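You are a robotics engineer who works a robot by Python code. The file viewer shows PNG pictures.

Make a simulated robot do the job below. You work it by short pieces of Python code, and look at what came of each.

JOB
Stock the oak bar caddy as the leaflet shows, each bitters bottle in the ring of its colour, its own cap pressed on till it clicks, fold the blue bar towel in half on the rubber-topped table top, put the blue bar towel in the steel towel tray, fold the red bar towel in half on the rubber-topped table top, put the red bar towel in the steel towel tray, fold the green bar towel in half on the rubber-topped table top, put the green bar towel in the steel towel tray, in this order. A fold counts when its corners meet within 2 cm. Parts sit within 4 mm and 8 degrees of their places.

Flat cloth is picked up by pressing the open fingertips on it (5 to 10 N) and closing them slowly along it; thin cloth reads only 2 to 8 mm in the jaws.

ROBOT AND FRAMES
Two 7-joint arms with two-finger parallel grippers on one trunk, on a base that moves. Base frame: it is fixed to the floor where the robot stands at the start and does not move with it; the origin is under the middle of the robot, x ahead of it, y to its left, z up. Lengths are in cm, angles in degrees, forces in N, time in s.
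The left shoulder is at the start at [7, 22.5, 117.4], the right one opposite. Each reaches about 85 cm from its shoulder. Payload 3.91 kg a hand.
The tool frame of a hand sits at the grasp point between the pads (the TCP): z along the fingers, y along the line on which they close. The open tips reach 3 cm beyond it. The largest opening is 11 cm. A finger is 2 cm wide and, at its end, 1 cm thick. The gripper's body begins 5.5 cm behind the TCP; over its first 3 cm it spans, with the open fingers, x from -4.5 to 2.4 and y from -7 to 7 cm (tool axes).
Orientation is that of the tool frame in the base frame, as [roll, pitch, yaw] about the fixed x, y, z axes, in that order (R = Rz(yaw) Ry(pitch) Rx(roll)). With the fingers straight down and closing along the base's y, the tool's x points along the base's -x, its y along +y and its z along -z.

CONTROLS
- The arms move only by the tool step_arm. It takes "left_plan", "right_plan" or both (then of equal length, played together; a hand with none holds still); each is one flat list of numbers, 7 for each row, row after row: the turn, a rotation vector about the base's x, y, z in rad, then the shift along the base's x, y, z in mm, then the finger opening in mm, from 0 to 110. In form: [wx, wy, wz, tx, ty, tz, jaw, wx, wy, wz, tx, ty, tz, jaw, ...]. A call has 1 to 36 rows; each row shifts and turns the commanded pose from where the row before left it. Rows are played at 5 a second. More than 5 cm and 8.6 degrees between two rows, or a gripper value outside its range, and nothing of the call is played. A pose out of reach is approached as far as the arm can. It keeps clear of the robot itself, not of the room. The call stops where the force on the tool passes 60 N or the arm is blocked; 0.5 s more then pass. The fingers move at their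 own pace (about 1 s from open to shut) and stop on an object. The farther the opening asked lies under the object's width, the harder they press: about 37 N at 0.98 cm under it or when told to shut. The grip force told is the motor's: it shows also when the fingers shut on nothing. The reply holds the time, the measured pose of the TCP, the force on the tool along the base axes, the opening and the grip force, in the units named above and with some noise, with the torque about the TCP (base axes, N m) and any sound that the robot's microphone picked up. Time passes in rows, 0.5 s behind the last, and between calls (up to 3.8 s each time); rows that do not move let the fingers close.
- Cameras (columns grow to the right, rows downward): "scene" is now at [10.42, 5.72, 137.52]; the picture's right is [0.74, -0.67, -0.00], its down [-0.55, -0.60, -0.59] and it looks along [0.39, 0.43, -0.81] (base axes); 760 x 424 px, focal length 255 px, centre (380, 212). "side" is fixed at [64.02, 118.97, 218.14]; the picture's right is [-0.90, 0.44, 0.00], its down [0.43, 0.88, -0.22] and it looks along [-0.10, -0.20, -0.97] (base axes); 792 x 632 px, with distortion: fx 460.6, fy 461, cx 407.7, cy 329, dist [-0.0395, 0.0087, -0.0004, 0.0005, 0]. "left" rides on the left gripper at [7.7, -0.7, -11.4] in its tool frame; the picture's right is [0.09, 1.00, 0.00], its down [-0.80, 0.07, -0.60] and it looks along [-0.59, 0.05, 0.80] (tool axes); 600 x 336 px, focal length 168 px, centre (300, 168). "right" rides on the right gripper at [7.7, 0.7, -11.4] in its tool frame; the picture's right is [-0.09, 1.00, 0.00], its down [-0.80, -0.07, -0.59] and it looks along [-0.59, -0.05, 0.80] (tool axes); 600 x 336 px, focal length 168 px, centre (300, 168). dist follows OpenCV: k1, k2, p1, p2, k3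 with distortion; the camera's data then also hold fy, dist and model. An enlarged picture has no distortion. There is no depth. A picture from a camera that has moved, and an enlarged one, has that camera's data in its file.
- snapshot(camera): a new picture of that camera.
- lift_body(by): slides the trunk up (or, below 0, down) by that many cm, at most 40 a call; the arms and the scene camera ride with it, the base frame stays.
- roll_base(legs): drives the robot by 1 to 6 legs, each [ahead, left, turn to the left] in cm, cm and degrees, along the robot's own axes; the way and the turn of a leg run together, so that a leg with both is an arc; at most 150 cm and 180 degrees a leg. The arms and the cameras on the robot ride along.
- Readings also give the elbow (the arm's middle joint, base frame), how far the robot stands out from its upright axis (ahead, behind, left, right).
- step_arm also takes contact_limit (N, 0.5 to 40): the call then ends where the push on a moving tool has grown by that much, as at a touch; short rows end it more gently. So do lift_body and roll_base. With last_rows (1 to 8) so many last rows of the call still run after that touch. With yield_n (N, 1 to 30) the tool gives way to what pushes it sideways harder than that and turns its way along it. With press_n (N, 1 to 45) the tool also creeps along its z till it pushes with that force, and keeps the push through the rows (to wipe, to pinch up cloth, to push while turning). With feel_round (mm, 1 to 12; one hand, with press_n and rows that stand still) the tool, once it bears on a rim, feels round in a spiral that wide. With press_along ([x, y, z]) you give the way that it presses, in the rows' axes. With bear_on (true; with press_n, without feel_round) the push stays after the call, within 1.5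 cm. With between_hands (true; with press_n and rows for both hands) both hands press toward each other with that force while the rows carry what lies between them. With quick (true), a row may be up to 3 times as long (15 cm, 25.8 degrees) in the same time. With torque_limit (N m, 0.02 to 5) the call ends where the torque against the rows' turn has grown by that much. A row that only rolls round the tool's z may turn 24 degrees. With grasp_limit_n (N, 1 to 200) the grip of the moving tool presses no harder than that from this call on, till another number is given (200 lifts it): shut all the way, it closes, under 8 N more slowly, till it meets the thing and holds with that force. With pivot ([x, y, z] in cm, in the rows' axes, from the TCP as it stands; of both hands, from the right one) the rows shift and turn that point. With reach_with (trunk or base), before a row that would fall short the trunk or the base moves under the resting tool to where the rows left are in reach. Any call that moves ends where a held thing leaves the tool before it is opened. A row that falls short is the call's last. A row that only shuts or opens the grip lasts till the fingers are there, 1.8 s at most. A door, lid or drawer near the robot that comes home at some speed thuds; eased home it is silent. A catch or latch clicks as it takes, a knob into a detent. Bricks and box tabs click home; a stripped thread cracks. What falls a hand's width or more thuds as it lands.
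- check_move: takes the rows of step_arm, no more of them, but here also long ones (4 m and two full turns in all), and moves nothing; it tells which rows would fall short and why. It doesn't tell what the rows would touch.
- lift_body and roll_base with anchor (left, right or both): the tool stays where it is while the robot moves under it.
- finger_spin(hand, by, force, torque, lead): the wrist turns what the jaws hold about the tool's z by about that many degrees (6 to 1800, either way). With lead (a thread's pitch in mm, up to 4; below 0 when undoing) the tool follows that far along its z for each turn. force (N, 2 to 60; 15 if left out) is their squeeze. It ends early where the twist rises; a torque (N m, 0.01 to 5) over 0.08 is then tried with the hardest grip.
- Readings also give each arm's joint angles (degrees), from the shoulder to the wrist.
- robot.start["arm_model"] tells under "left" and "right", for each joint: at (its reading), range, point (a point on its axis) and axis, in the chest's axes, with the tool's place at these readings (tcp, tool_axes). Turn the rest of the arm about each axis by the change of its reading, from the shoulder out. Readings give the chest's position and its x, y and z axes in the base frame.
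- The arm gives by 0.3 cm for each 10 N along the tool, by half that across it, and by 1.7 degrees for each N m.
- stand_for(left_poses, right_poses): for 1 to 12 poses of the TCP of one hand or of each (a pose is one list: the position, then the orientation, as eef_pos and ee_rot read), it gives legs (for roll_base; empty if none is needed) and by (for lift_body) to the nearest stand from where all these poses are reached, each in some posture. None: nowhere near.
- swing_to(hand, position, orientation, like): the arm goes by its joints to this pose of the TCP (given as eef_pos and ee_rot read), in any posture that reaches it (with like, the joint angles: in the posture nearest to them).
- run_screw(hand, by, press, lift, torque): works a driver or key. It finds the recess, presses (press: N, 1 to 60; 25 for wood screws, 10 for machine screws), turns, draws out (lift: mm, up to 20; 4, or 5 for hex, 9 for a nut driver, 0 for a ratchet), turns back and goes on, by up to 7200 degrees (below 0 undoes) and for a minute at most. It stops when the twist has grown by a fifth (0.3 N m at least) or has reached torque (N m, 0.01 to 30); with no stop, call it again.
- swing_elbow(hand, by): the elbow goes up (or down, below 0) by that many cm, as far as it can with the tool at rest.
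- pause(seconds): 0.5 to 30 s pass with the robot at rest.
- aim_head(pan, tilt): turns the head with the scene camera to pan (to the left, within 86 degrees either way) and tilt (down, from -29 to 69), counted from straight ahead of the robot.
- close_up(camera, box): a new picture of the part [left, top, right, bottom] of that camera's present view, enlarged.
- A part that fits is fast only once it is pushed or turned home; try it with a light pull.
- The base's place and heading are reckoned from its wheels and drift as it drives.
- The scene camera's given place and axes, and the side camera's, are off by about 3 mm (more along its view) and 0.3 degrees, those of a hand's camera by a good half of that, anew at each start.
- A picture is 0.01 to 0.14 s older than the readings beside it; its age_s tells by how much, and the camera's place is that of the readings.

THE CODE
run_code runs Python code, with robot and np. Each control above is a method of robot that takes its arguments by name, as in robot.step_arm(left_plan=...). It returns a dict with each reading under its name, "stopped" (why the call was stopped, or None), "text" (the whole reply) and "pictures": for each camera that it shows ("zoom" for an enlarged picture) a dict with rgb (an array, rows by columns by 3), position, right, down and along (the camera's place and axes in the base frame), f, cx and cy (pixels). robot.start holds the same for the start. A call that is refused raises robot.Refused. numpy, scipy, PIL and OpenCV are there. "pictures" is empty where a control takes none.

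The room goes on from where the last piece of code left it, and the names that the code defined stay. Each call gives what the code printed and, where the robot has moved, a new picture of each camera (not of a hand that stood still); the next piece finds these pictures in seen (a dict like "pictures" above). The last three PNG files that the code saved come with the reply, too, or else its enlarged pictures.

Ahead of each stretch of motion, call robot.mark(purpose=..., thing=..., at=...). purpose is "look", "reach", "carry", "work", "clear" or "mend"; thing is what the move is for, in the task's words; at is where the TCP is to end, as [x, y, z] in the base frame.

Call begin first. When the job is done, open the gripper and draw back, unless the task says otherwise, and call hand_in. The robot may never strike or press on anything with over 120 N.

Request:
begin()

```text
The code runs in /workdir/runs/start0.
time: 0.0
left_eef_pos: [39.65, 46.99, 110.1]
left_ee_rot: [-179.9, -0.1, 180.0]
left_wrist_force: [0.0, 0.0, 0.0]
left_ft_torque: [0.0, 0.0, 0.0]
left_grip_width: 11.0
left_grasp_force: 0.1
left_joint angles: [-1.2, 136.0, -2.6, 101.4, -74.2, 43.9, 107.3]
left_elbow: [9.4, 43.4, 138.9]
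right_eef_pos: [50.99, 5.57, 110.6]
right_ee_rot: [-179.9, -0.1, 180.0]
right_wrist_force: [0.0, 0.0, 0.0]
right_ft_torque: [0.0, 0.0, 0.0]
right_grip_width: 11.0
right_grasp_force: 0.0
right_joint angles: [147.4, -12.3, -140.4, 78.3, -30.2, 65.8, -168.3]
right_elbow: [23.9, -14.9, 141.0]
trunk travel left (down, up): [-66.9, 27.1]
robot x, y, heading: [0.01, 0.28, 0.2]
stands out: [56.0, 26.0, 54.0, 29.0]
chest position: [0.41, 0.27, 117.36]
chest axes: [[1.0, 0.0, -0.0035], [0.0, 1.0, -0.0023], [0.0035, 0.0023, 1.0]]
head pan, tilt: [47.6, 53.9]
at 0 s; pictures: scene, right, left, side
```

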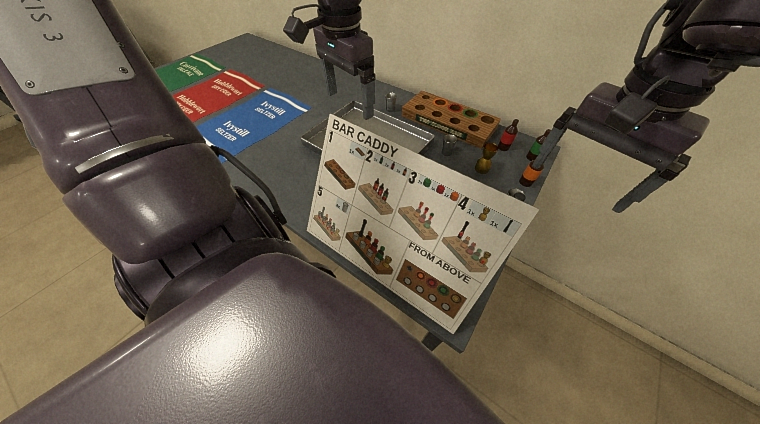

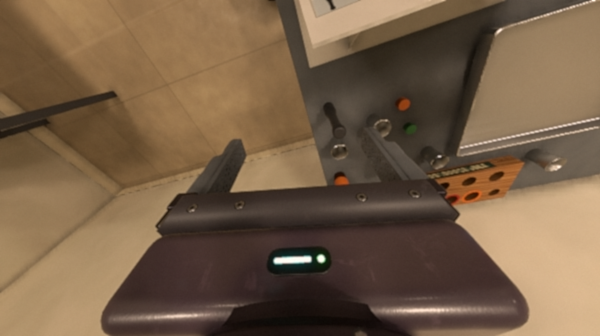

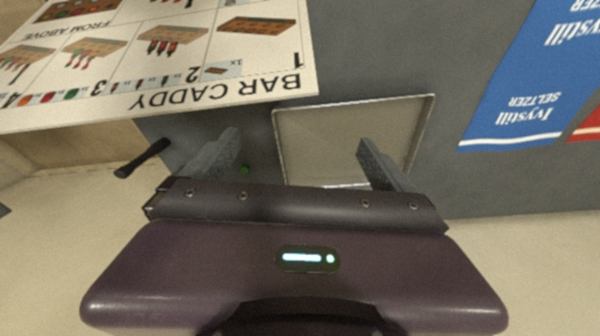

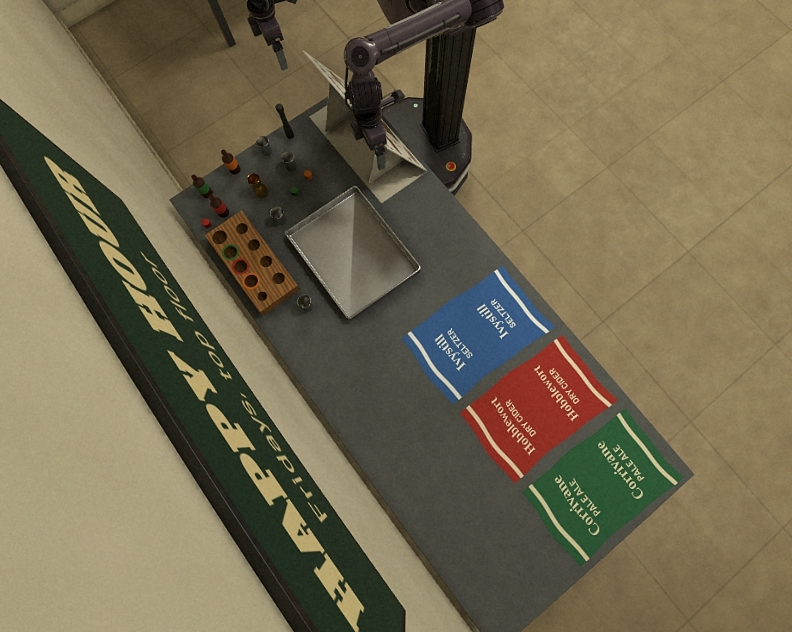

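```python
import numpy as np, cv2
from PIL import Image
print(robot.start.keys())
for k,v in robot.start['pictures'].items():
    print(k,{a:b for a,b in v.items() if a!='rgb'})
print(robot.start['arm_model'])
r=robot.close_up(camera='scene',box=[300,105,545,340])
print(r['text'])
Image.fromarray(r['pictures']['zoom']['rgb']).save('leaf.png')
r=robot.close_up(camera='side',box=[160,90,360,330])
print(r['text'])
Image.fromarray(r['pictures']['zoom']['rgb']).save('parts.png')
r=robot.close_up(camera='scene',box=[370,70,570,215])
print(r['text'])
Image.fromarray(r['pictures']['zoom']['rgb']).save('parts2.png')
```

```text
dict_keys(['stopped', 'text', 'time', 'left_eef_pos', 'left_ee_rot', 'left_wrist_force', 'left_ft_torque', 'left_grip_width', 'left_grasp_force', 'left_joint angles', 'left_elbow', 'right_eef_pos', 'right_ee_rot', 'right_wrist_force', 'right_ft_torque', 'right_grip_width', 'right_grasp_force', 'right_joint angles', 'right_elbow', 'trunk travel left (down, up)', 'robot x, y, heading', 'stands out', 'chest position', 'chest axes', 'head pan, tilt', 'pictures', 'arm_model'])
scene {'position': array([ 10.42,   5.72, 137.52]), 'right': array([ 0.7382, -0.6745, -0.001 ]), 'down': array([-0.5469, -0.5976, -0.5864]), 'along': array([ 0.3949,  0.4334, -0.8101]), 'f': 254.6, 'cx': 380.0, 'cy': 212.0, 'age_s': 0.022}
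right {'position': array([ 43.28,   6.22, 122.11]), 'right': array([ 0.0863,  0.9962, -0.002 ]), 'down': array([ 0.8023, -0.0684,  0.5929]), 'along': array([ 0.5906, -0.0528, -0.8052]), 'f': 167.9, 'cx': 300.0, 'cy': 168.0, 'age_s': 0.045}
left {'position': array([ 31.96,  46.33, 121.51]), 'right': array([-0.0899,  0.996 , -0.0022]), 'down': array([0.802 , 0.0737, 0.5928]), 'along': array([ 0.5905,  0.0516, -0.8054]), 'f': 167.9, 'cx': 300.0, 'cy': 168.0, 'age_s': 0.021}
side {'position': array([ 64.02, 118.97, 218.14]), 'right': array([-0.8983,  0.4394,  0.    ]), 'down': array([ 0.4283,  0.8755, -0.2237]), 'along': array([-0.0983, -0.2009, -0.9747]), 'f': 460.6, 'cx': 407.7, 'cy': 329.0, 'fy': 461.0, 'dist': array([-0.0395,  0.0087, -0.0004,  0.0005,  0.    ]), 'model': 'radial', 'age_s': 0.046}
{'left': {'at': [-1.15, 136.04, -2.58, 101.45, -74.25, 43.94, 107.32], 'range': [[-66.0, 170.0], [-23.0, 147.0], [-147.0, 147.0], [2.0, 144.0], [-84.0, 84.0], [-115.0, 115.0], [-172.0, 172.0]], 'point': [[6.59, 15.23, 0.08], [6.59, 22.23, 0.09], [6.7, 28.46, 6.58], [8.95, 43.07, 21.64], [37.19, 41.43, 17.62], [38.77, 46.42, 12.24], [38.8, 46.44, 6.74]], 'axis': [[0.0, -1.0, -0.0023], [0.9999, 0.0, -0.0166], [-0.012, -0.6926, -0.7213], [-0.0565, 0.7206, -0.691], [-0.2099, -0.6852, -0.6974], [-0.9548, 0.2973, -0.0048], [-0.006, -0.0033, 1.0]], 'slides': [False, False, False, False, False, False, False], 'tcp': [38.88, 46.48, -6.76], 'tool_axes': [[-1.0, -0.0005, -0.006], [-0.0005, 1.0, 0.0033], [0.006, 0.0033, -1.0]]}, 'right': {'at': [147.44, -12.26, -140.37, 78.32, -30.22, 65.85, -168.31], 'range': [[-66.0, 170.0], [-23.0, 147.0], [-147.0, 147.0], [2.0, 144.0], [-84.0, 84.0], [-115.0, 115.0], [-172.0, 172.0]], 'point': [[6.59, -15.77, 0.01], [6.59, -22.77, -0.01], [11.3, -20.87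, 7.42], [23.44, -15.21, 23.72], [43.39, 3.6, 15.65], [50.1, 5.0, 12.63], [50.14, 5.02, 7.13]], 'axis': [[0.0, -1.0, -0.0023], [0.8446, 0.0012, -0.5353], [0.5231, 0.2105, 0.8259], [-0.6263, 0.7522, 0.205], [0.3952, 0.0796, 0.9151], [-0.2029, 0.9792, 0.0024], [0.0059, 0.0037, -1.0]], 'slides': [False, False, False, False, False, False, False], 'tcp': [50.22, 5.07, -6.37], 'tool_axes': [[-1.0, -0.0002, -0.0059], [-0.0003, 1.0, 0.0037], [0.0059, 0.0037, -1.0]]}}
1.80 times; it has an f, cx and cy of its own
2.58 times; it has an f, cx and cy of its own
2.92 times; it has an f, cx and cy of its own
at 0 s; pictures: leaf.png, parts.png, parts2.png
```

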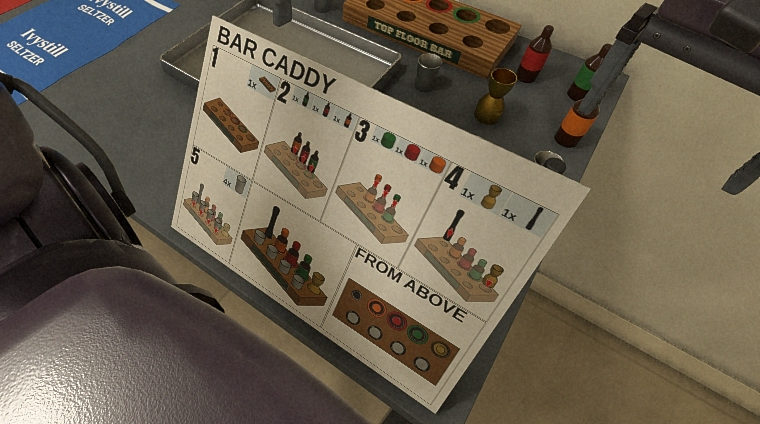

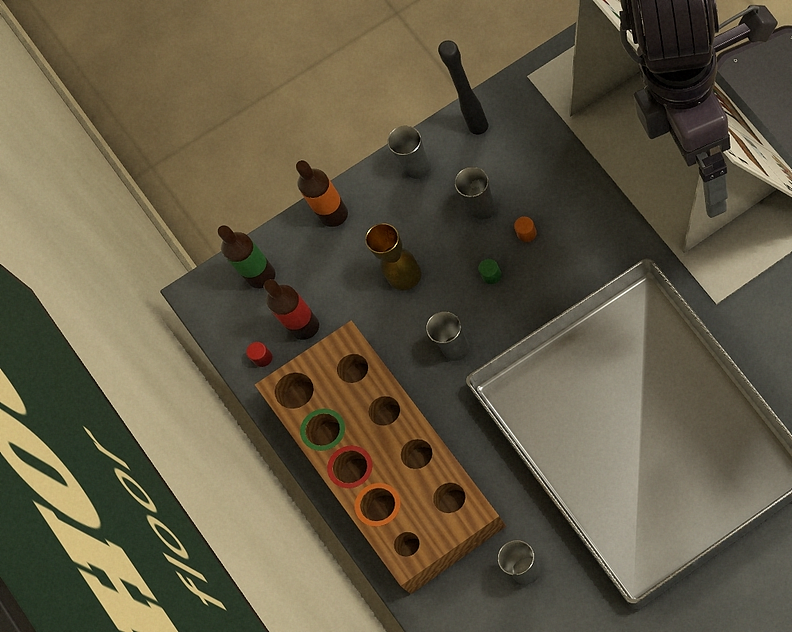

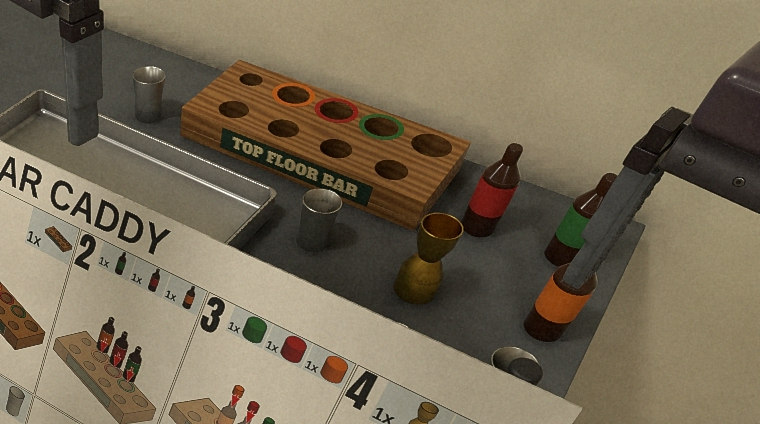

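```python
def zoom(cam,box,name=None):
    r=robot.close_up(camera=cam,box=box)
    p=r['pictures']['zoom']
    if name: Image.fromarray(p['rgb']).save(name)
    return p
p=zoom('scene',[320,130,440,220],'a.png')
p=zoom('scene',[410,170,530,275],'b.png')
p=zoom('scene',[305,185,425,290],'c.png')
```

```text
at 0 s; pictures: a.png, b.png, c.png
```

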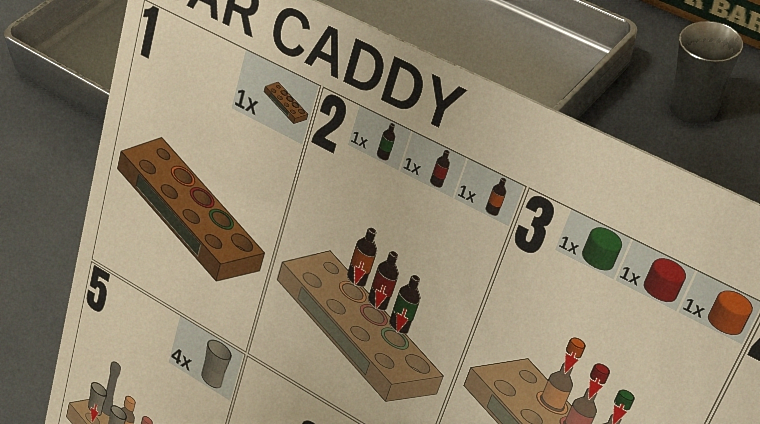

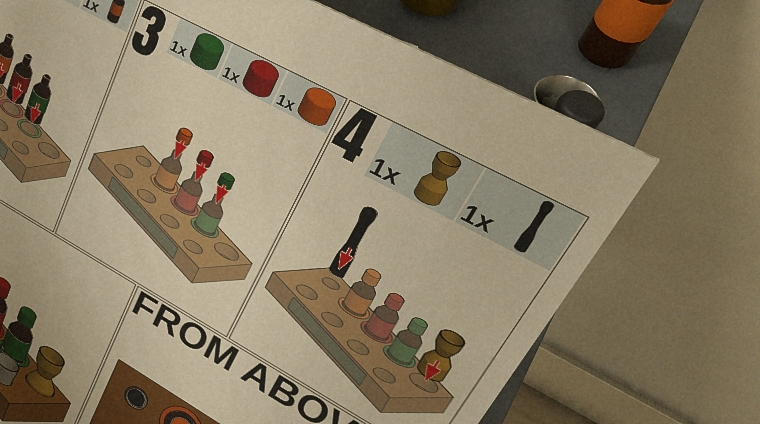

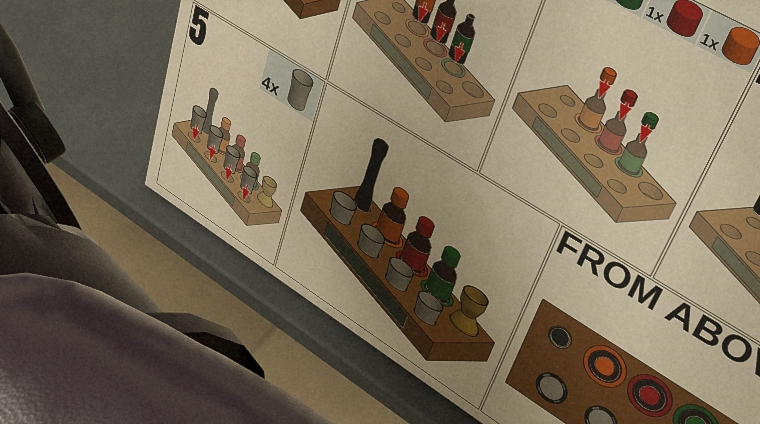

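```python
p=zoom('scene',[340,210,400,285],'a.png')
p=zoom('scene',[390,240,480,320],'b.png')
p=zoom('scene',[440,195,520,280],'c.png')
```

```text
at 0 s; pictures: a.png, b.png, c.png
```

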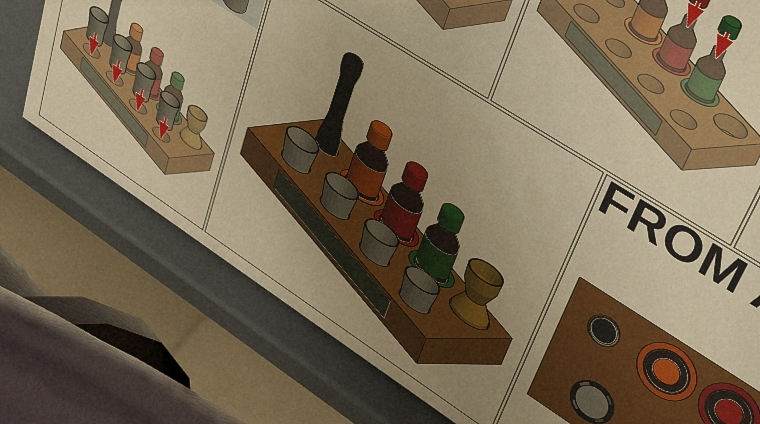

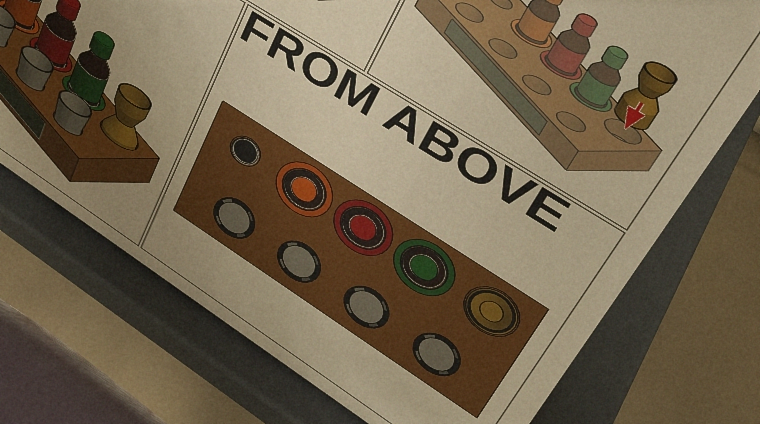

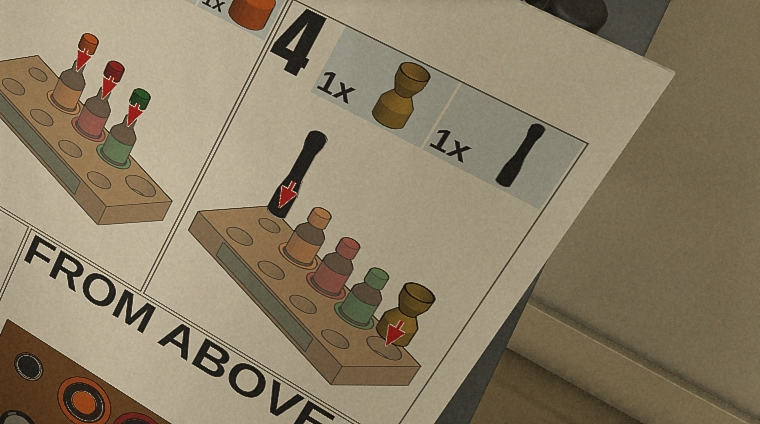

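```python
ZS1=zoom('side',[180,135,280,235],'a.png')
ZS2=zoom('side',[245,95,345,205],'b.png')
ZS3=zoom('side',[195,200,325,320],'c.png')
for p in (ZS1,ZS2,ZS3): print({a:b for a,b in p.items() if a!='rgb'})
```

```text
{'position': array([ 64.02, 118.97, 218.14]), 'right': array([-0.8983,  0.4394,  0.    ]), 'down': array([ 0.4283,  0.8755, -0.2237]), 'along': array([-0.0983, -0.2009, -0.9747]), 'f': 2840.6, 'cx': 1505.4, 'cy': 1213.8, 'age_s': 0.046}
{'position': array([ 64.02, 118.97, 218.14]), 'right': array([-0.8983,  0.4394,  0.    ]), 'down': array([ 0.4283,  0.8755, -0.2237]), 'along': array([-0.0983, -0.2009, -0.9747]), 'f': 2581.1, 'cx': 1035.0, 'cy': 1328.6, 'age_s': 0.046}
{'position': array([ 64.02, 118.97, 218.14]), 'right': array([-0.8983,  0.4394,  0.    ]), 'down': array([ 0.4283,  0.8755, -0.2237]), 'along': array([-0.0983, -0.2009, -0.9747]), 'f': 2400.6, 'cx': 1172.4, 'cy': 679.2, 'age_s': 0.046}
at 0 s; pictures: a.png, b.png, c.png
```

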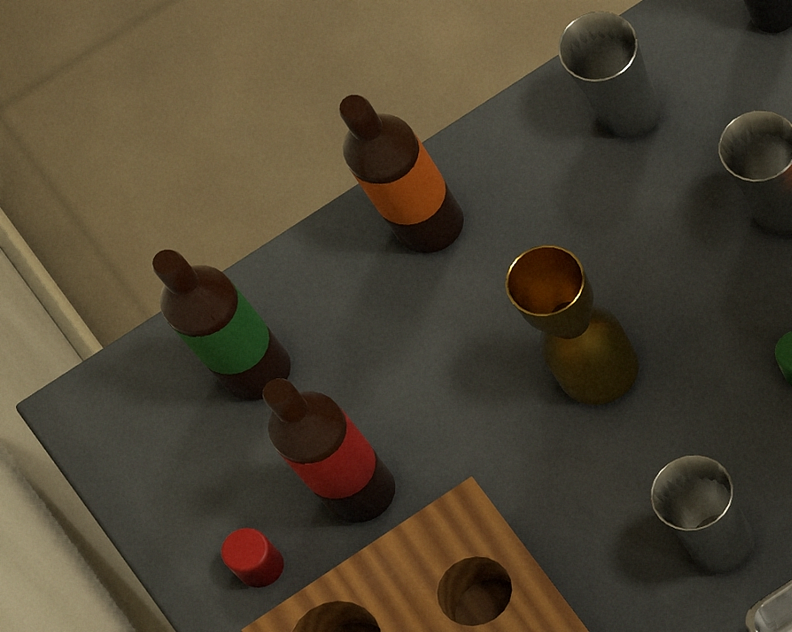

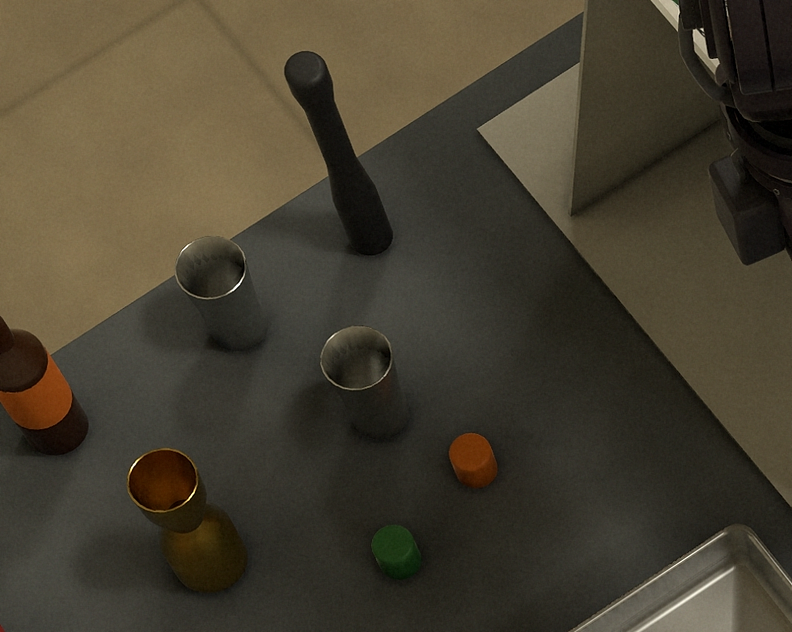

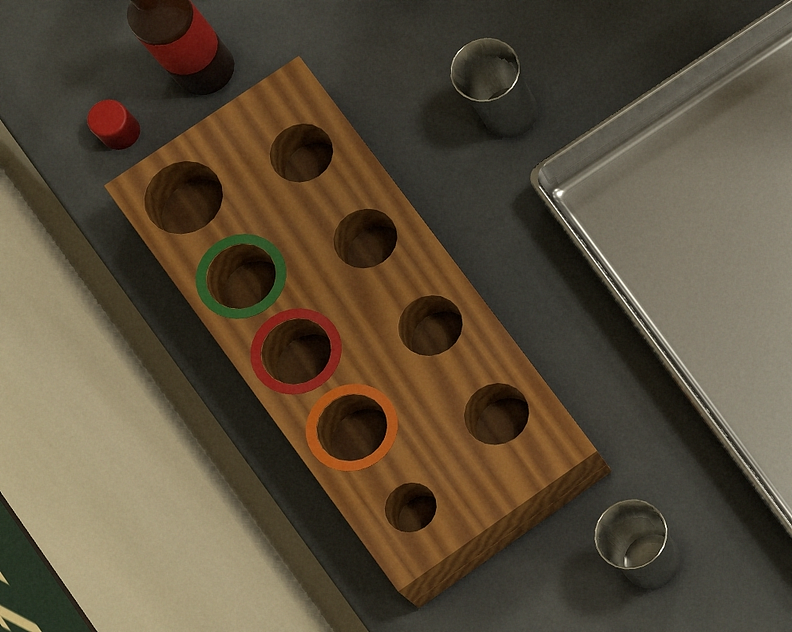

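```python
ZC1=zoom('scene',[385,80,510,150],'a.png')
ZC2=zoom('scene',[435,115,560,200],'b.png')
ZC3=zoom('scene',[140,40,330,160],'c.png')
for p in (ZC1,ZC2,ZC3): print({a:b for a,b in p.items() if a!='rgb'})
```

```text
{'position': array([ 10.42,   5.72, 137.52]), 'right': array([ 0.7382, -0.6745, -0.001 ]), 'down': array([-0.5469, -0.5976, -0.5864]), 'along': array([ 0.3949,  0.4334, -0.8101]), 'f': 1542.2, 'cx': -28.9, 'cy': 799.5, 'age_s': 0.022}
{'position': array([ 10.42,   5.72, 137.52]), 'right': array([ 0.7382, -0.6745, -0.001 ]), 'down': array([-0.5469, -0.5976, -0.5864]), 'along': array([ 0.3949,  0.4334, -0.8101]), 'f': 1270.1, 'cx': -206.1, 'cy': 483.9, 'age_s': 0.022}
{'position': array([ 10.42,   5.72, 137.52]), 'right': array([ 0.7382, -0.6745, -0.001 ]), 'down': array([-0.5469, -0.5976, -0.5864]), 'along': array([ 0.3949,  0.4334, -0.8101]), 'f': 899.6, 'cx': 892.3, 'cy': 607.7, 'age_s': 0.022}
at 0 s; pictures: a.png, b.png, c.png
```

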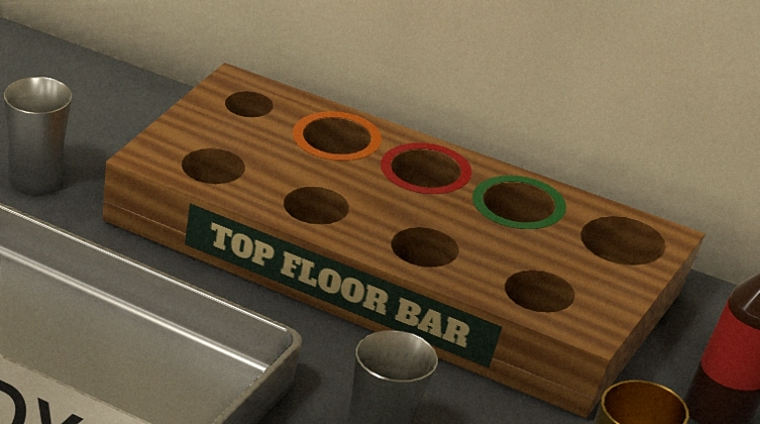

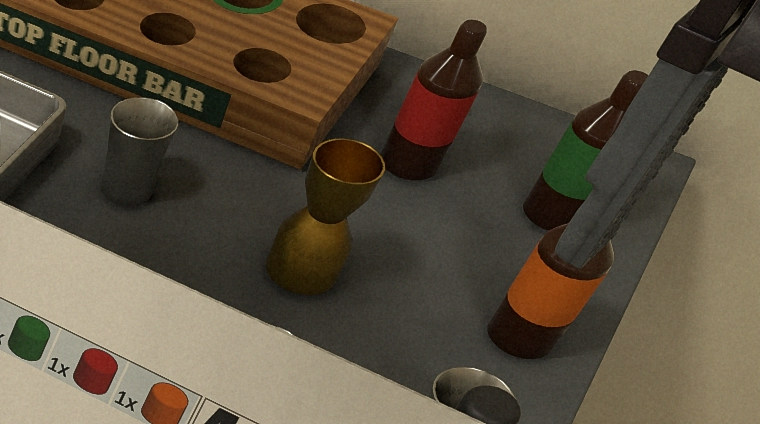

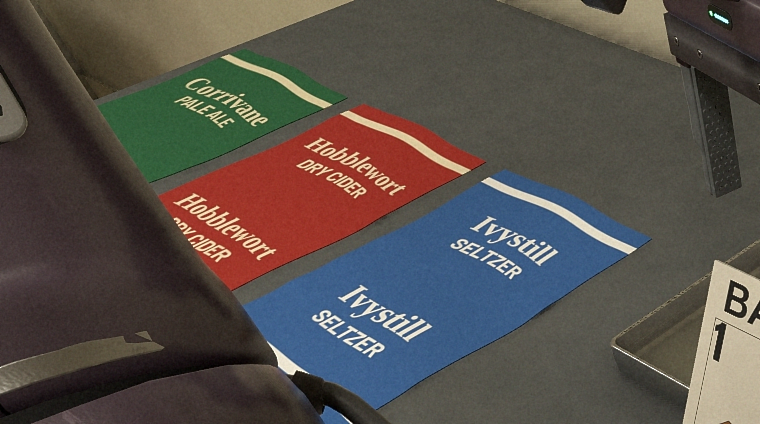

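```python
np.set_printoptions(precision=2,suppress=True,linewidth=150)
def ray(p,u,v):
    if 'dist' in p and p['dist'] is not None:
        K=np.array([[p['f'],0,p['cx']],[0,p.get('fy',p['f']),p['cy']],[0,0,1.]])
        x,y=cv2.undistortPoints(np.array([[[u,v]]],float),K,np.array(p['dist'],float))[0,0]
    else:
        x=(u-p['cx'])/p['f'];y=(v-p['cy'])/p['f']
    d=x*np.array(p['right'])+y*np.array(p['down'])+np.array(p['along'])
    return np.array(p['position'],float),d/np.linalg.norm(d)
def onz(p,u,v,z):
    o,d=ray(p,u,v);return o+d*(z-o[2])/d[2]
def tri(*obs):
    A=np.zeros((3,3));b=np.zeros(3);rs=[]
    for p,u,v in obs:
        o,d=ray(p,u,v);M=np.eye(3)-np.outer(d,d);A+=M;b+=M@o;rs.append((o,M))
    X=np.linalg.solve(A,b)
    return X,[round(float(np.linalg.norm(M@(X-o))),2) for o,M in rs]
def proj(p,X):
    X=np.atleast_2d(np.array(X,float))-np.array(p['position'])
    x=X@p['right'];y=X@p['down'];z=X@p['along']
    x=x/z;y=y/z
    if 'dist' in p and p['dist'] is not None:
        k1,k2,p1,p2,k3=p['dist'];r2=x*x+y*y;g=1+k1*r2+k2*r2*r2+k3*r2**3
        x,y=x*g+2*p1*x*y+p2*(r2+2*x*x),y*g+p1*(r2+2*y*y)+2*p2*x*y
    return np.stack([p['cx']+p['f']*x,p['cy']+p.get('fy',p['f'])*y],-1).squeeze()
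pairs={'mud':((248.5,104),(411,507)),'orange':((337,136),(352,427)),'red':((426,168),(296,351)),'green':((519,202),(241,276)),'jig':((623,240),(184,197)),
'c1':((213,166),(497,413)),'c2':((316,205),(431,325)),'c3':((425,247),(365.5,238)),'c4':((539.5,291),(302,153)),
'cornerFL':((224,63),(399,592)),'cornerNL':((107,160),(598,450)),'cornerNR':((608,360),(299,56)),'cornerFR':((704,235),(105,186)),'botNL':((103,220),(611,473)),
'cupA':((38,95),(631,535)),'cupB':((397,356),(485.5,70))}
for k,(a,b) in pairs.items():
    print(k,*tri((ZC1,*a),(ZS3,*b)))
for k,(a,b) in {'tablecorner':((695,160),(17,406)),'jigtop':((349,161),(545.5,281)),'redtop':((473,27),(279,392)),'greentop':((636,78),(169,264)),'cupB':((144,118),(692,493)),'cupC':((474,395),(599,46))}.items():
    print(k,*tri((ZC2,*a),(ZS1,*b)))
print('mudtop',*tri((ZC2,490,404),(ZS2,305,69)))
S0=robot.start['pictures']['side']
for k,(a,b) in {'blue far R':((652,240),(404,335)),'blue far L':((498,169),(457,403)),'red far R':((487,162),(463,409)),'green far R':((348,98),(523,489))}.items():
    print(k,*tri((ZC3,*a),(S0,*b)))
```

```text
mud [85.9  62.56 84.2 ] [0.13, 0.13]
orange [87.19 56.45 84.19] [0.16, 0.16]
red [88.42 50.57 84.19] [0.18, 0.18]
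green [89.65 44.68 84.17] [0.2, 0.2]
jig [90.92 38.39 84.16] [0.24, 0.24]
c1 [79.18 59.43 84.18] [0.11, 0.11]
c2 [80.62 52.59 84.17] [0.15, 0.15]
c3 [82.07 45.7  84.14] [0.17, 0.17]
c4 [83.49 38.84 84.11] [0.21, 0.21]
cornerFL [88.47 66.98 84.14] [0.15, 0.15]
cornerNL [74.77 64.16 84.26] [0.14, 0.14]
cornerNR [81.29 32.8  84.07] [0.17, 0.17]
cornerFR [94.95 35.56 84.05] [0.24, 0.24]
botNL [74.92 64.18 80.1 ] [0.09, 0.09]
cupA [74.91 70.36 85.77] [0.09, 0.09]
cupB [71.35 39.63 85.66] [0.15, 0.15]
tablecorner [102.3   15.29  79.78] [0.36, 0.36]
jigtop [73.43 27.27 88.66] [0.21, 0.21]
redtop [87.41 28.38 90.49] [0.25, 0.25]
greentop [89.9  19.25 90.46] [0.32, 0.32]
cupB [71.36 39.67 85.69] [0.12, 0.12]
cupC [65.99 13.53 85.67] [0.22, 0.22]
mudtop [56.5  11.42 94.61] [0.15, 0.15]
blue far R [52.27 91.65 80.5 ] [0.32, 0.32]
blue far L [ 47.09 117.11  80.42] [0.22, 0.22]
red far R [ 46.57 119.36  80.58] [0.48, 0.48]
green far R [ 41.24 147.19  80.35] [0.12, 0.12]
at 0 s; pictures: none, as the robot has not moved
```

```python
ZS4=zoom('side',[280,30,500,230],'a.png')
ZS5=zoom('side',[390,250,710,580],'b.png')
for k,uv in {'tableFR':(169,199),'tableNL':(693,474),'near edge':(450,195),'far edge':(478,631),'left edge':(510,631),'right edge':(330,97),
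 'blue':(500,267),'blue2':(552,329),'blue3':(457,403),'blue4':(404,335),'red1':(559,335),'red2':(614,404),'red3':(518,483),'red4':(463,409),'g1':(624,409),'g2':(680,481),'g3':(584,564),'g4':(523,489)}.items():
    print(k,onz(S0,*uv,80))
for k,uv in {'t1':(356,186),'t2':(421,268),'t3':(349,319),'t4':(284,234)}.items():
    print(k,onz(S0,*uv,82.5))
C0=robot.start['pictures']['scene']
L0=robot.start['pictures']['left'];R0=robot.start['pictures']['right']
print('leaf top left',tri((C0,329,113),(L0,318,95)))
print('leaf top right',tri((C0,538,209),(S0,303,50)))
print('leaf bottom',onz(C0,454,334,80.3),onz(C0,307,230,80.3))
```

```text
tableFR [102.14  15.55  80.  ]
tableNL [ -5.56 166.01  80.  ]
near edge [17.55 55.83 80.  ]
far edge [ 69.91 174.39  80.  ]
left edge [ 62.12 178.26  80.  ]
right edge [37.9   3.29 80.  ]
blue [14.83 85.24 80.  ]
blue2 [ 10.07 110.08  80.  ]
blue3 [ 46.84 117.19  80.  ]
blue4 [51.94 91.69 80.  ]
red1 [  9.07 112.68  80.  ]
red2 [  4.8  138.26  80.  ]
red3 [ 41.56 145.21  80.  ]
red4 [ 46.05 119.54  80.  ]
g1 [  2.86 140.87  80.  ]
g2 [ -1.03 165.92  80.  ]
g3 [ 35.46 172.56  80.  ]
g4 [ 41.07 147.3   80.  ]
t1 [44.48 40.57 82.5 ]
t2 [38.05 75.32 82.5 ]
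t3 [65.   80.38 82.5 ]
t4 [72.12 45.82 82.5 ]
leaf top left (array([ 35.02,  48.18, 106.64]), [0.2, 0.2])
leaf top right (array([ 43.54,   6.66, 106.39]), [0.14, 0.14])
leaf bottom [28.63  3.15 80.3 ] [20.14 45.01 80.3 ]
at 0 s; pictures: a.png, b.png
```

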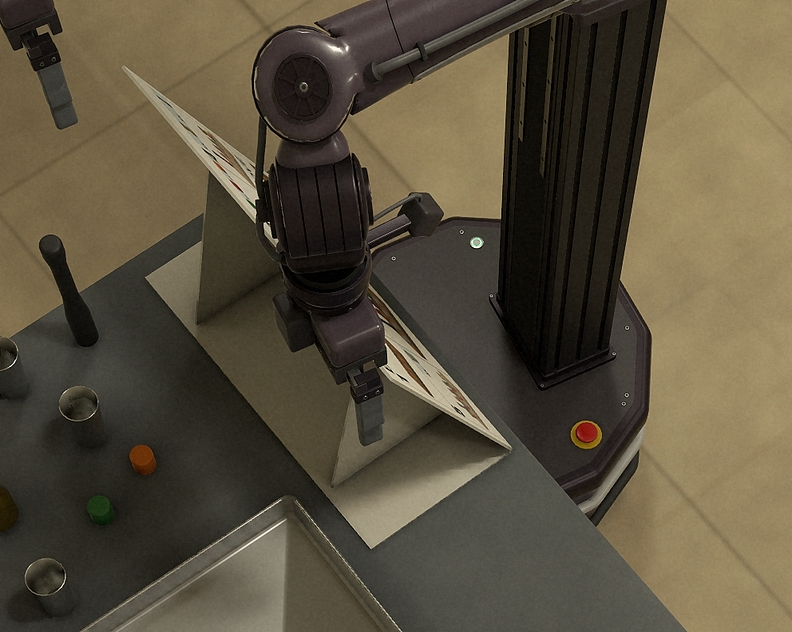

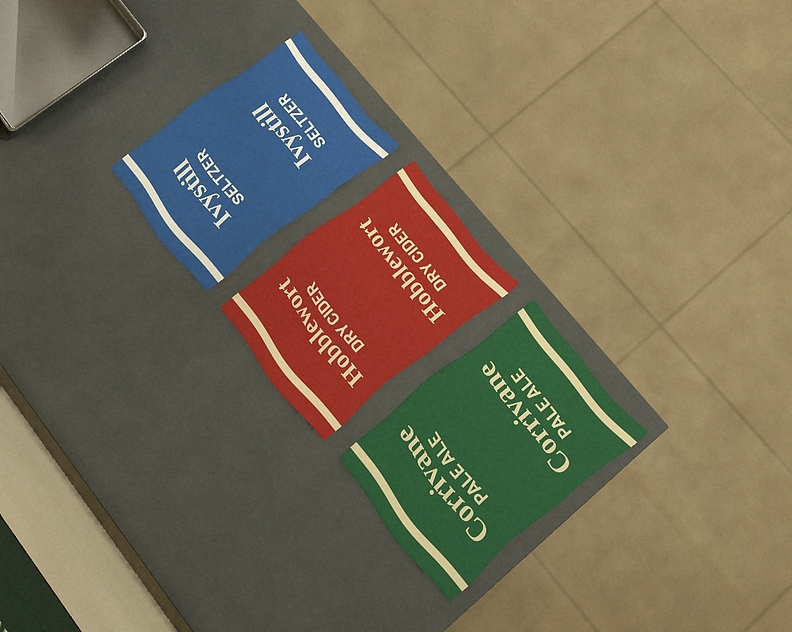

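```python
TH=np.radians(11.7)
U=np.array([np.cos(TH),np.sin(TH),0]);V=np.array([-np.sin(TH),np.cos(TH),0]);Z=np.array([0,0,1.])
def uv(X): X=np.array(X,float); return np.array([X@U,X@V,X[2]])
def xy(u,v,z): return u*U+v*V+z*Z
print('other leg',uv(onz(S0,231,45,0)),uv(onz(R0,114,95,0)))
print('wall foot side',uv(onz(S0,160,156,0)),uv(onz(S0,72,27,0)), uv(onz(S0,100,0,0)))
print('wall foot scene',uv(onz(C0,510,267,0)),uv(onz(C0,759,410,0)))
print('wall foot right',uv(onz(R0,122,187,0)),uv(onz(R0,300,143,0)),uv(onz(R0,0,100,0)))
print('table leg?',uv(onz(C0,428,347,0)),uv(onz(C0,428,347,70)))
p=zoom('side',[0,0,330,200],'a.png');ZS6=p
p=zoom('right',[0,0,340,200],'b.png');ZR1=p
p=zoom('scene',[380,240,620,424],'c.png')
```

```text
other leg [  33.9  -131.82    0.  ] [  33.82 -133.1     0.  ]
wall foot side [103.42 -94.01   0.  ] [ 101.33 -203.47    0.  ] [  78.48 -210.71    0.  ]
wall foot scene [104.09 -21.72   0.  ] [ 102.09 -130.01    0.  ]
wall foot right [ 101.91 -203.95    0.  ] [105.51 -21.45   0.  ] [  13.53 -212.52    0.  ]
table leg? [40.41 -3.86  0.  ] [25.63 -0.12 70.  ]
at 0 s; pictures: a.png, b.png, c.png
```

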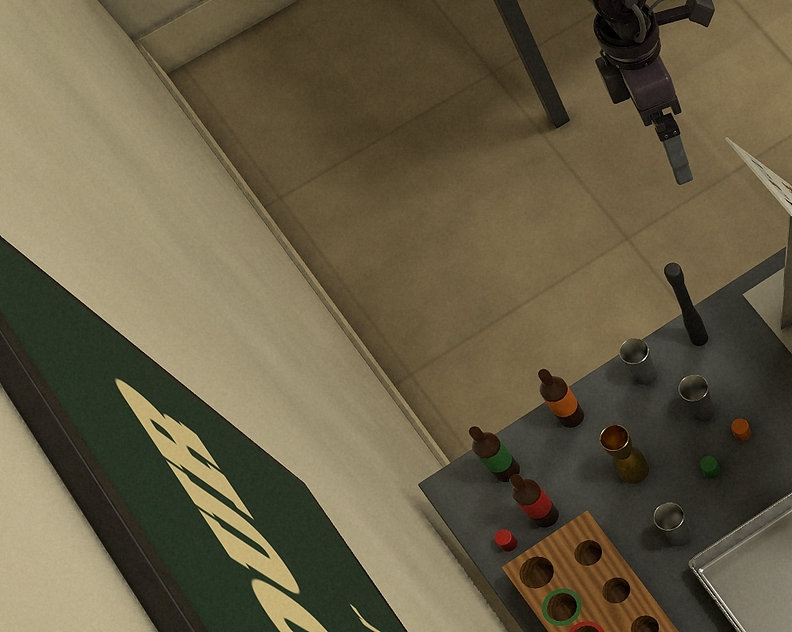

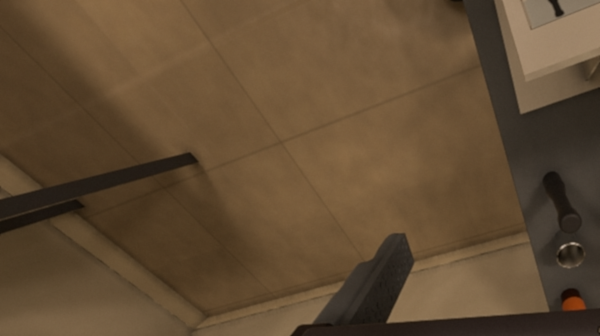

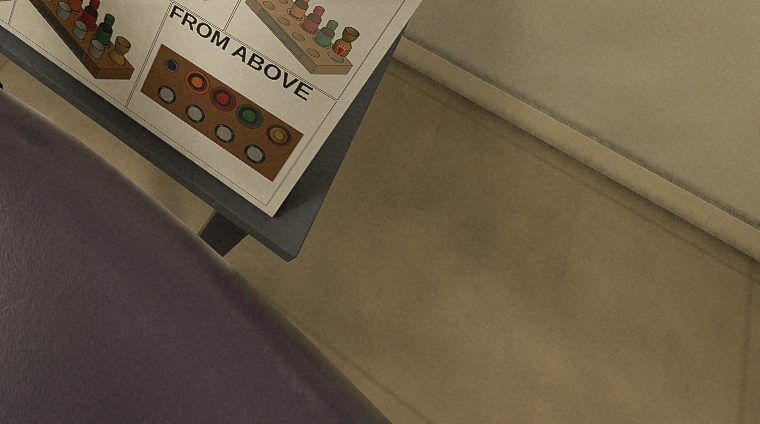

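```python
def rectify(p,u0,u1,v0,v1,z,s=20,T=None):
    # top view: image right = -v , image up = +u
    vs=np.arange(v1,v0,-1/s);us=np.arange(u1,u0,-1/s)
    VV,UU=np.meshgrid(vs,us)
    X=UU[...,None]*U+VV[...,None]*V+z*Z
    X=X.reshape(-1,3)
    if T is not None: X=T(X)
    q=proj(p,X).reshape(len(us),len(vs),2).astype(np.float32)
    return cv2.remap(p['rgb'],q[...,0],q[...,1],cv2.INTER_CUBIC)
def grid(im,u0,u1,v0,v1,s,step=5):
    im=im.copy()
    for u in np.arange(np.ceil(u0/step)*step,u1,step):
        y=int(round((u1-u)*s));cv2.line(im,(0,y),(8,y),(255,255,0),1);cv2.putText(im,'%g'%u,(10,y+4),0,0.4,(255,255,0),1)
    for v in np.arange(np.ceil(v0/step)*step,v1,step):
        x=int(round((v1-v)*s));cv2.line(im,(x,0),(x,8),(255,255,0),1);cv2.putText(im,'%g'%v,(x-8,20),0,0.4,(255,255,0),1)
    return im
def save(im,n): Image.fromarray(im).save(n)
save(grid(rectify(ZS3,82,104,10,58,84.15,20),82,104,10,58,20),'a.png')
ZS7=zoom('side',[370,0,520,210],'b.png')
for q in [(417,97),(455,102),(471,150),(472,180),(452,197)]:
    print(q,onz(S0,*q,20))
from scipy.optimize import least_squares
def sample(p,X):
    q=np.atleast_2d(proj(p,X)).astype(np.float32)
    return cv2.remap(p['rgb'].astype(np.float32),q[None,:,0],q[None,:,1],cv2.INTER_LINEAR)[0]
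def fitcircle(p,c,r,w=0.35,n=72,sign=0,chan=None,ang=None,rfix=None):
    c=np.array(c,float)
    for it in range(3):
        pts=[];ws=[]
        for a in (np.linspace(0,2*np.pi,n,endpoint=False) if ang is None else ang):
            rr=np.linspace(r-w,r+w,41);d=np.array([np.cos(a),np.sin(a),0])
            s=sample(p,c+rr[:,None]*d)
            s=cv2.GaussianBlur(s[:,None,:],(1,7),1.5)[:,0,:]
            g=np.gradient(s,axis=0)
            if chan is not None: g=g@np.array(chan,float)*(sign or 1)
            elif sign: g=g.sum(1)*sign
            else: g=np.linalg.norm(g,axis=1)
            i=np.argmax(g[2:-2])+2
            pts.append(c[:2]+rr[i]*d[:2]);ws.append(g[i])
        pts=np.array(pts)
        f=lambda x:np.linalg.norm(pts-x[:2],axis=1)-(x[2] if rfix is None else rfix)
        o=least_squares(f,[c[0],c[1],r],loss='soft_l1',f_scale=0.02)
        c[:2]=o.x[:2];r=o.x[2] if rfix is None else rfix;w=max(w*0.7,0.15)
    return c,r,np.median(np.abs(f(o.x)))
H0={}
for k,r in [('mud',1.45),('orange',2.0),('red',2.0),('green',2.0),('jig',2.2),('c1',1.8),('c2',1.8),('c3',1.8),('c4',1.8)]:
    c,r1,e=fitcircle(ZS3,onz(ZS3,*pairs[k][1],84.15),r,sign=1)
    c2,r2,e2=fitcircle(ZC1,onz(ZC1,*pairs[k][0],84.15),r,sign=1)
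    H0[k]=(c,r1,c2,r2)
    print(k,uv(c),round(r1,3),round(e,3),uv(c2),round(r2,3),round(e2,3))
```

```text
(417, 97) [-12.83 -27.51  20.  ]
(455, 102) [-28.69 -16.49  20.  ]
(471, 150) [-23.    11.31  20.  ]
(472, 180) [-15.76  25.95  20.  ]
(452, 197) [-3.   29.74 20.  ]
mud [96.76 43.89 84.15] 1.497 0.008 [97.06 43.83 84.15] 1.506 0.011
orange [96.76 37.71 84.15] 2.047 0.011 [97.15 37.63 84.15] 2.078 0.022
red [96.75 31.72 84.15] 2.035 0.009 [97.1  31.56 84.15] 2.036 0.017
green [96.75 25.74 84.15] 2.036 0.009 [97.13 25.52 84.15] 2.045 0.018
jig [96.74 19.35 84.15] 2.341 0.009 [97.12 19.04 84.15] 2.374 0.013
c1 [89.58 42.2  84.15] 1.896 0.008 [89.79 42.15 84.15] 1.913 0.015
c2 [89.58 35.22 84.15] 1.896 0.009 [89.82 35.11 84.15] 1.916 0.009
c3 [89.57 28.24 84.15] 1.894 0.008 [89.83 28.05 84.15] 1.917 0.013
c4 [89.57 21.25 84.15] 1.896 0.008 [89.84 20.99 84.15] 1.916 0.012
at 0 s; pictures: a.png, b.png
```

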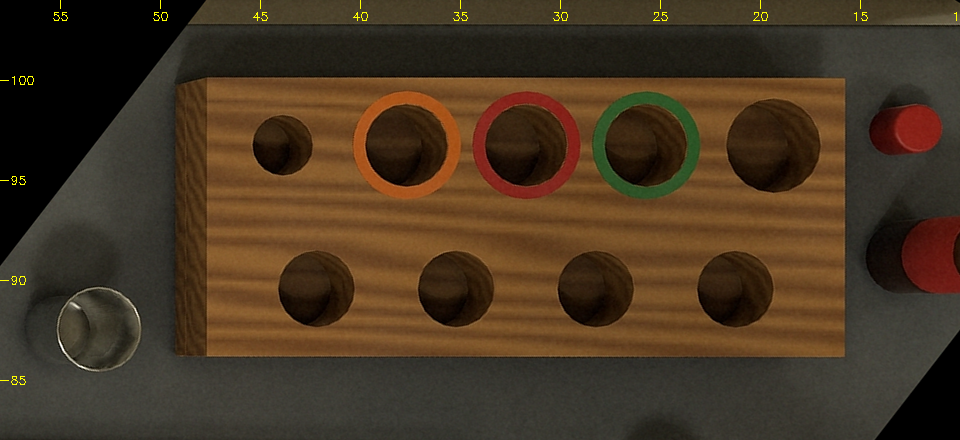

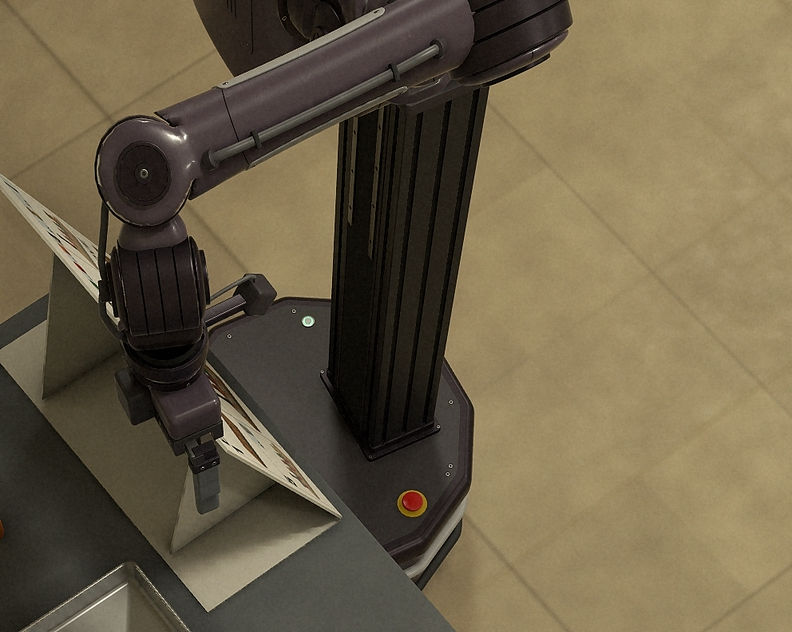

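```python
def circ(c,r,n=48):
    a=np.linspace(0,2*np.pi,n);return np.array(c,float)+r*np.stack([np.cos(a),np.sin(a),0*a],1)
def draw(im,p,X,col=(0,255,255),k=1,off=(0,0)):
    q=(proj(p,X)-np.array(off)+0.5)*k-0.5
    cv2.polylines(im,[np.round(q*16).astype(np.int32)],False,col,1,cv2.LINE_AA,4)
def crop(p,box,k):
    l,t,r,b=box;return cv2.resize(p['rgb'][t:b,l:r],None,fx=k,fy=k,interpolation=cv2.INTER_CUBIC)
OB={}
OB['red']=onz(ZS1,279,392,90.5);OB['green']=onz(ZS1,169,264,90.5);OB['orange']=onz(ZS1,355,108,90.5)
OB['jig']=onz(ZS1,545.5,281,88.7);OB['cupB']=onz(ZS1,692,493,85.7);OB['cupC']=onz(ZS1,599,46,85.7);OB['cupD']=onz(ZS2,356.5,358,85.7);OB['cupA']=onz(ZS3,631,535,85.7)
OB['mud']=onz(ZS2,305,69,94.6)
OB['capR']=onz(ZS1,245,550,82.3);OB['capG']=onz(ZS2,392,545,82.3);OB['capO']=onz(ZS2,470,454,82.3)
for k,p,r in [('jig',ZS1,2),('cupB',ZS1,2.05),('cupC',ZS1,2.05),('cupD',ZS2,2.05),('cupA',ZS3,2.05)]:
    c,r,e=fitcircle(p,OB[k],r,sign=-1,w=0.2);print(k,uv(c),r,e);OB[k]=c
for k in OB: print(k,uv(OB[k]))
prof={'bottle':[(80,1.85),(82.8,1.85),(86.9,1.85),(87.6,1.85),(88.8,0.75),(90.5,0.7)],'cap':[(80,1.15),(82.3,1.15)],'cup':[(80,1.65),(85.7,2.05)],'jig':[(80,2.15),(84.8,0.9),(88.7,1.95)],'mud':[(80,1.25),(84,1.25),(90,0.8),(93.5,1.2),(94.6,1.0)]}
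kind={'red':'bottle','green':'bottle','orange':'bottle','jig':'jig','mud':'mud',**{k:'cup' for k in ('cupA','cupB','cupC','cupD')},**{k:'cap' for k in ('capR','capG','capO')}}
def overlay(p,box,k,names,O=None):
    O=O or OB
    im=crop(p,box,k)
    for n in names:
        for z,r in prof[kind[n]]:
            draw(im,p,circ([O[n][0],O[n][1],z],r),k=k,off=box[:2])
    return im
save(overlay(ZS1,[130,70,660,610],2,['red','green','orange','jig','capR']),'a.png')
save(overlay(ZS2,[150,30,530,600],2,['mud','cupC','cupD','capG','capO']),'b.png')
save(overlay(ZC2,[80,0,680,380],2,['red','green','orange','jig','cupB']),'c.png')
```

```text
jig [77.38 11.98 88.7 ] 1.9744975864167886 0.008427139761246871
cupB [77.86 24.44 85.7 ] 2.078704468327563 0.0078097966903853955
cupC [67.34  0.08 85.7 ] 2.084480564990458 0.014157839820572393
cupD [63.97 10.14 85.7 ] 2.0802571541241672 0.008196572435579697
cupA [87.55 53.66 85.7 ] 2.0824297535098455 0.007448760115851938
red [91.25 10.36 90.5 ]
green [91.83  1.03 90.5 ]
orange [79.74 -0.7  90.5 ]
jig [77.38 11.98 88.7 ]
cupB [77.86 24.44 85.7 ]
cupC [67.34  0.08 85.7 ]
cupD [63.97 10.14 85.7 ]
cupA [87.55 53.66 85.7 ]
mud [57.59 -0.11 94.6 ]
capR [97.75 10.95 82.3 ]
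capG [68.65 19.14 82.3 ]
capO [61.7  17.09 82.3 ]
at 0 s; pictures: a.png, b.png, c.png
```

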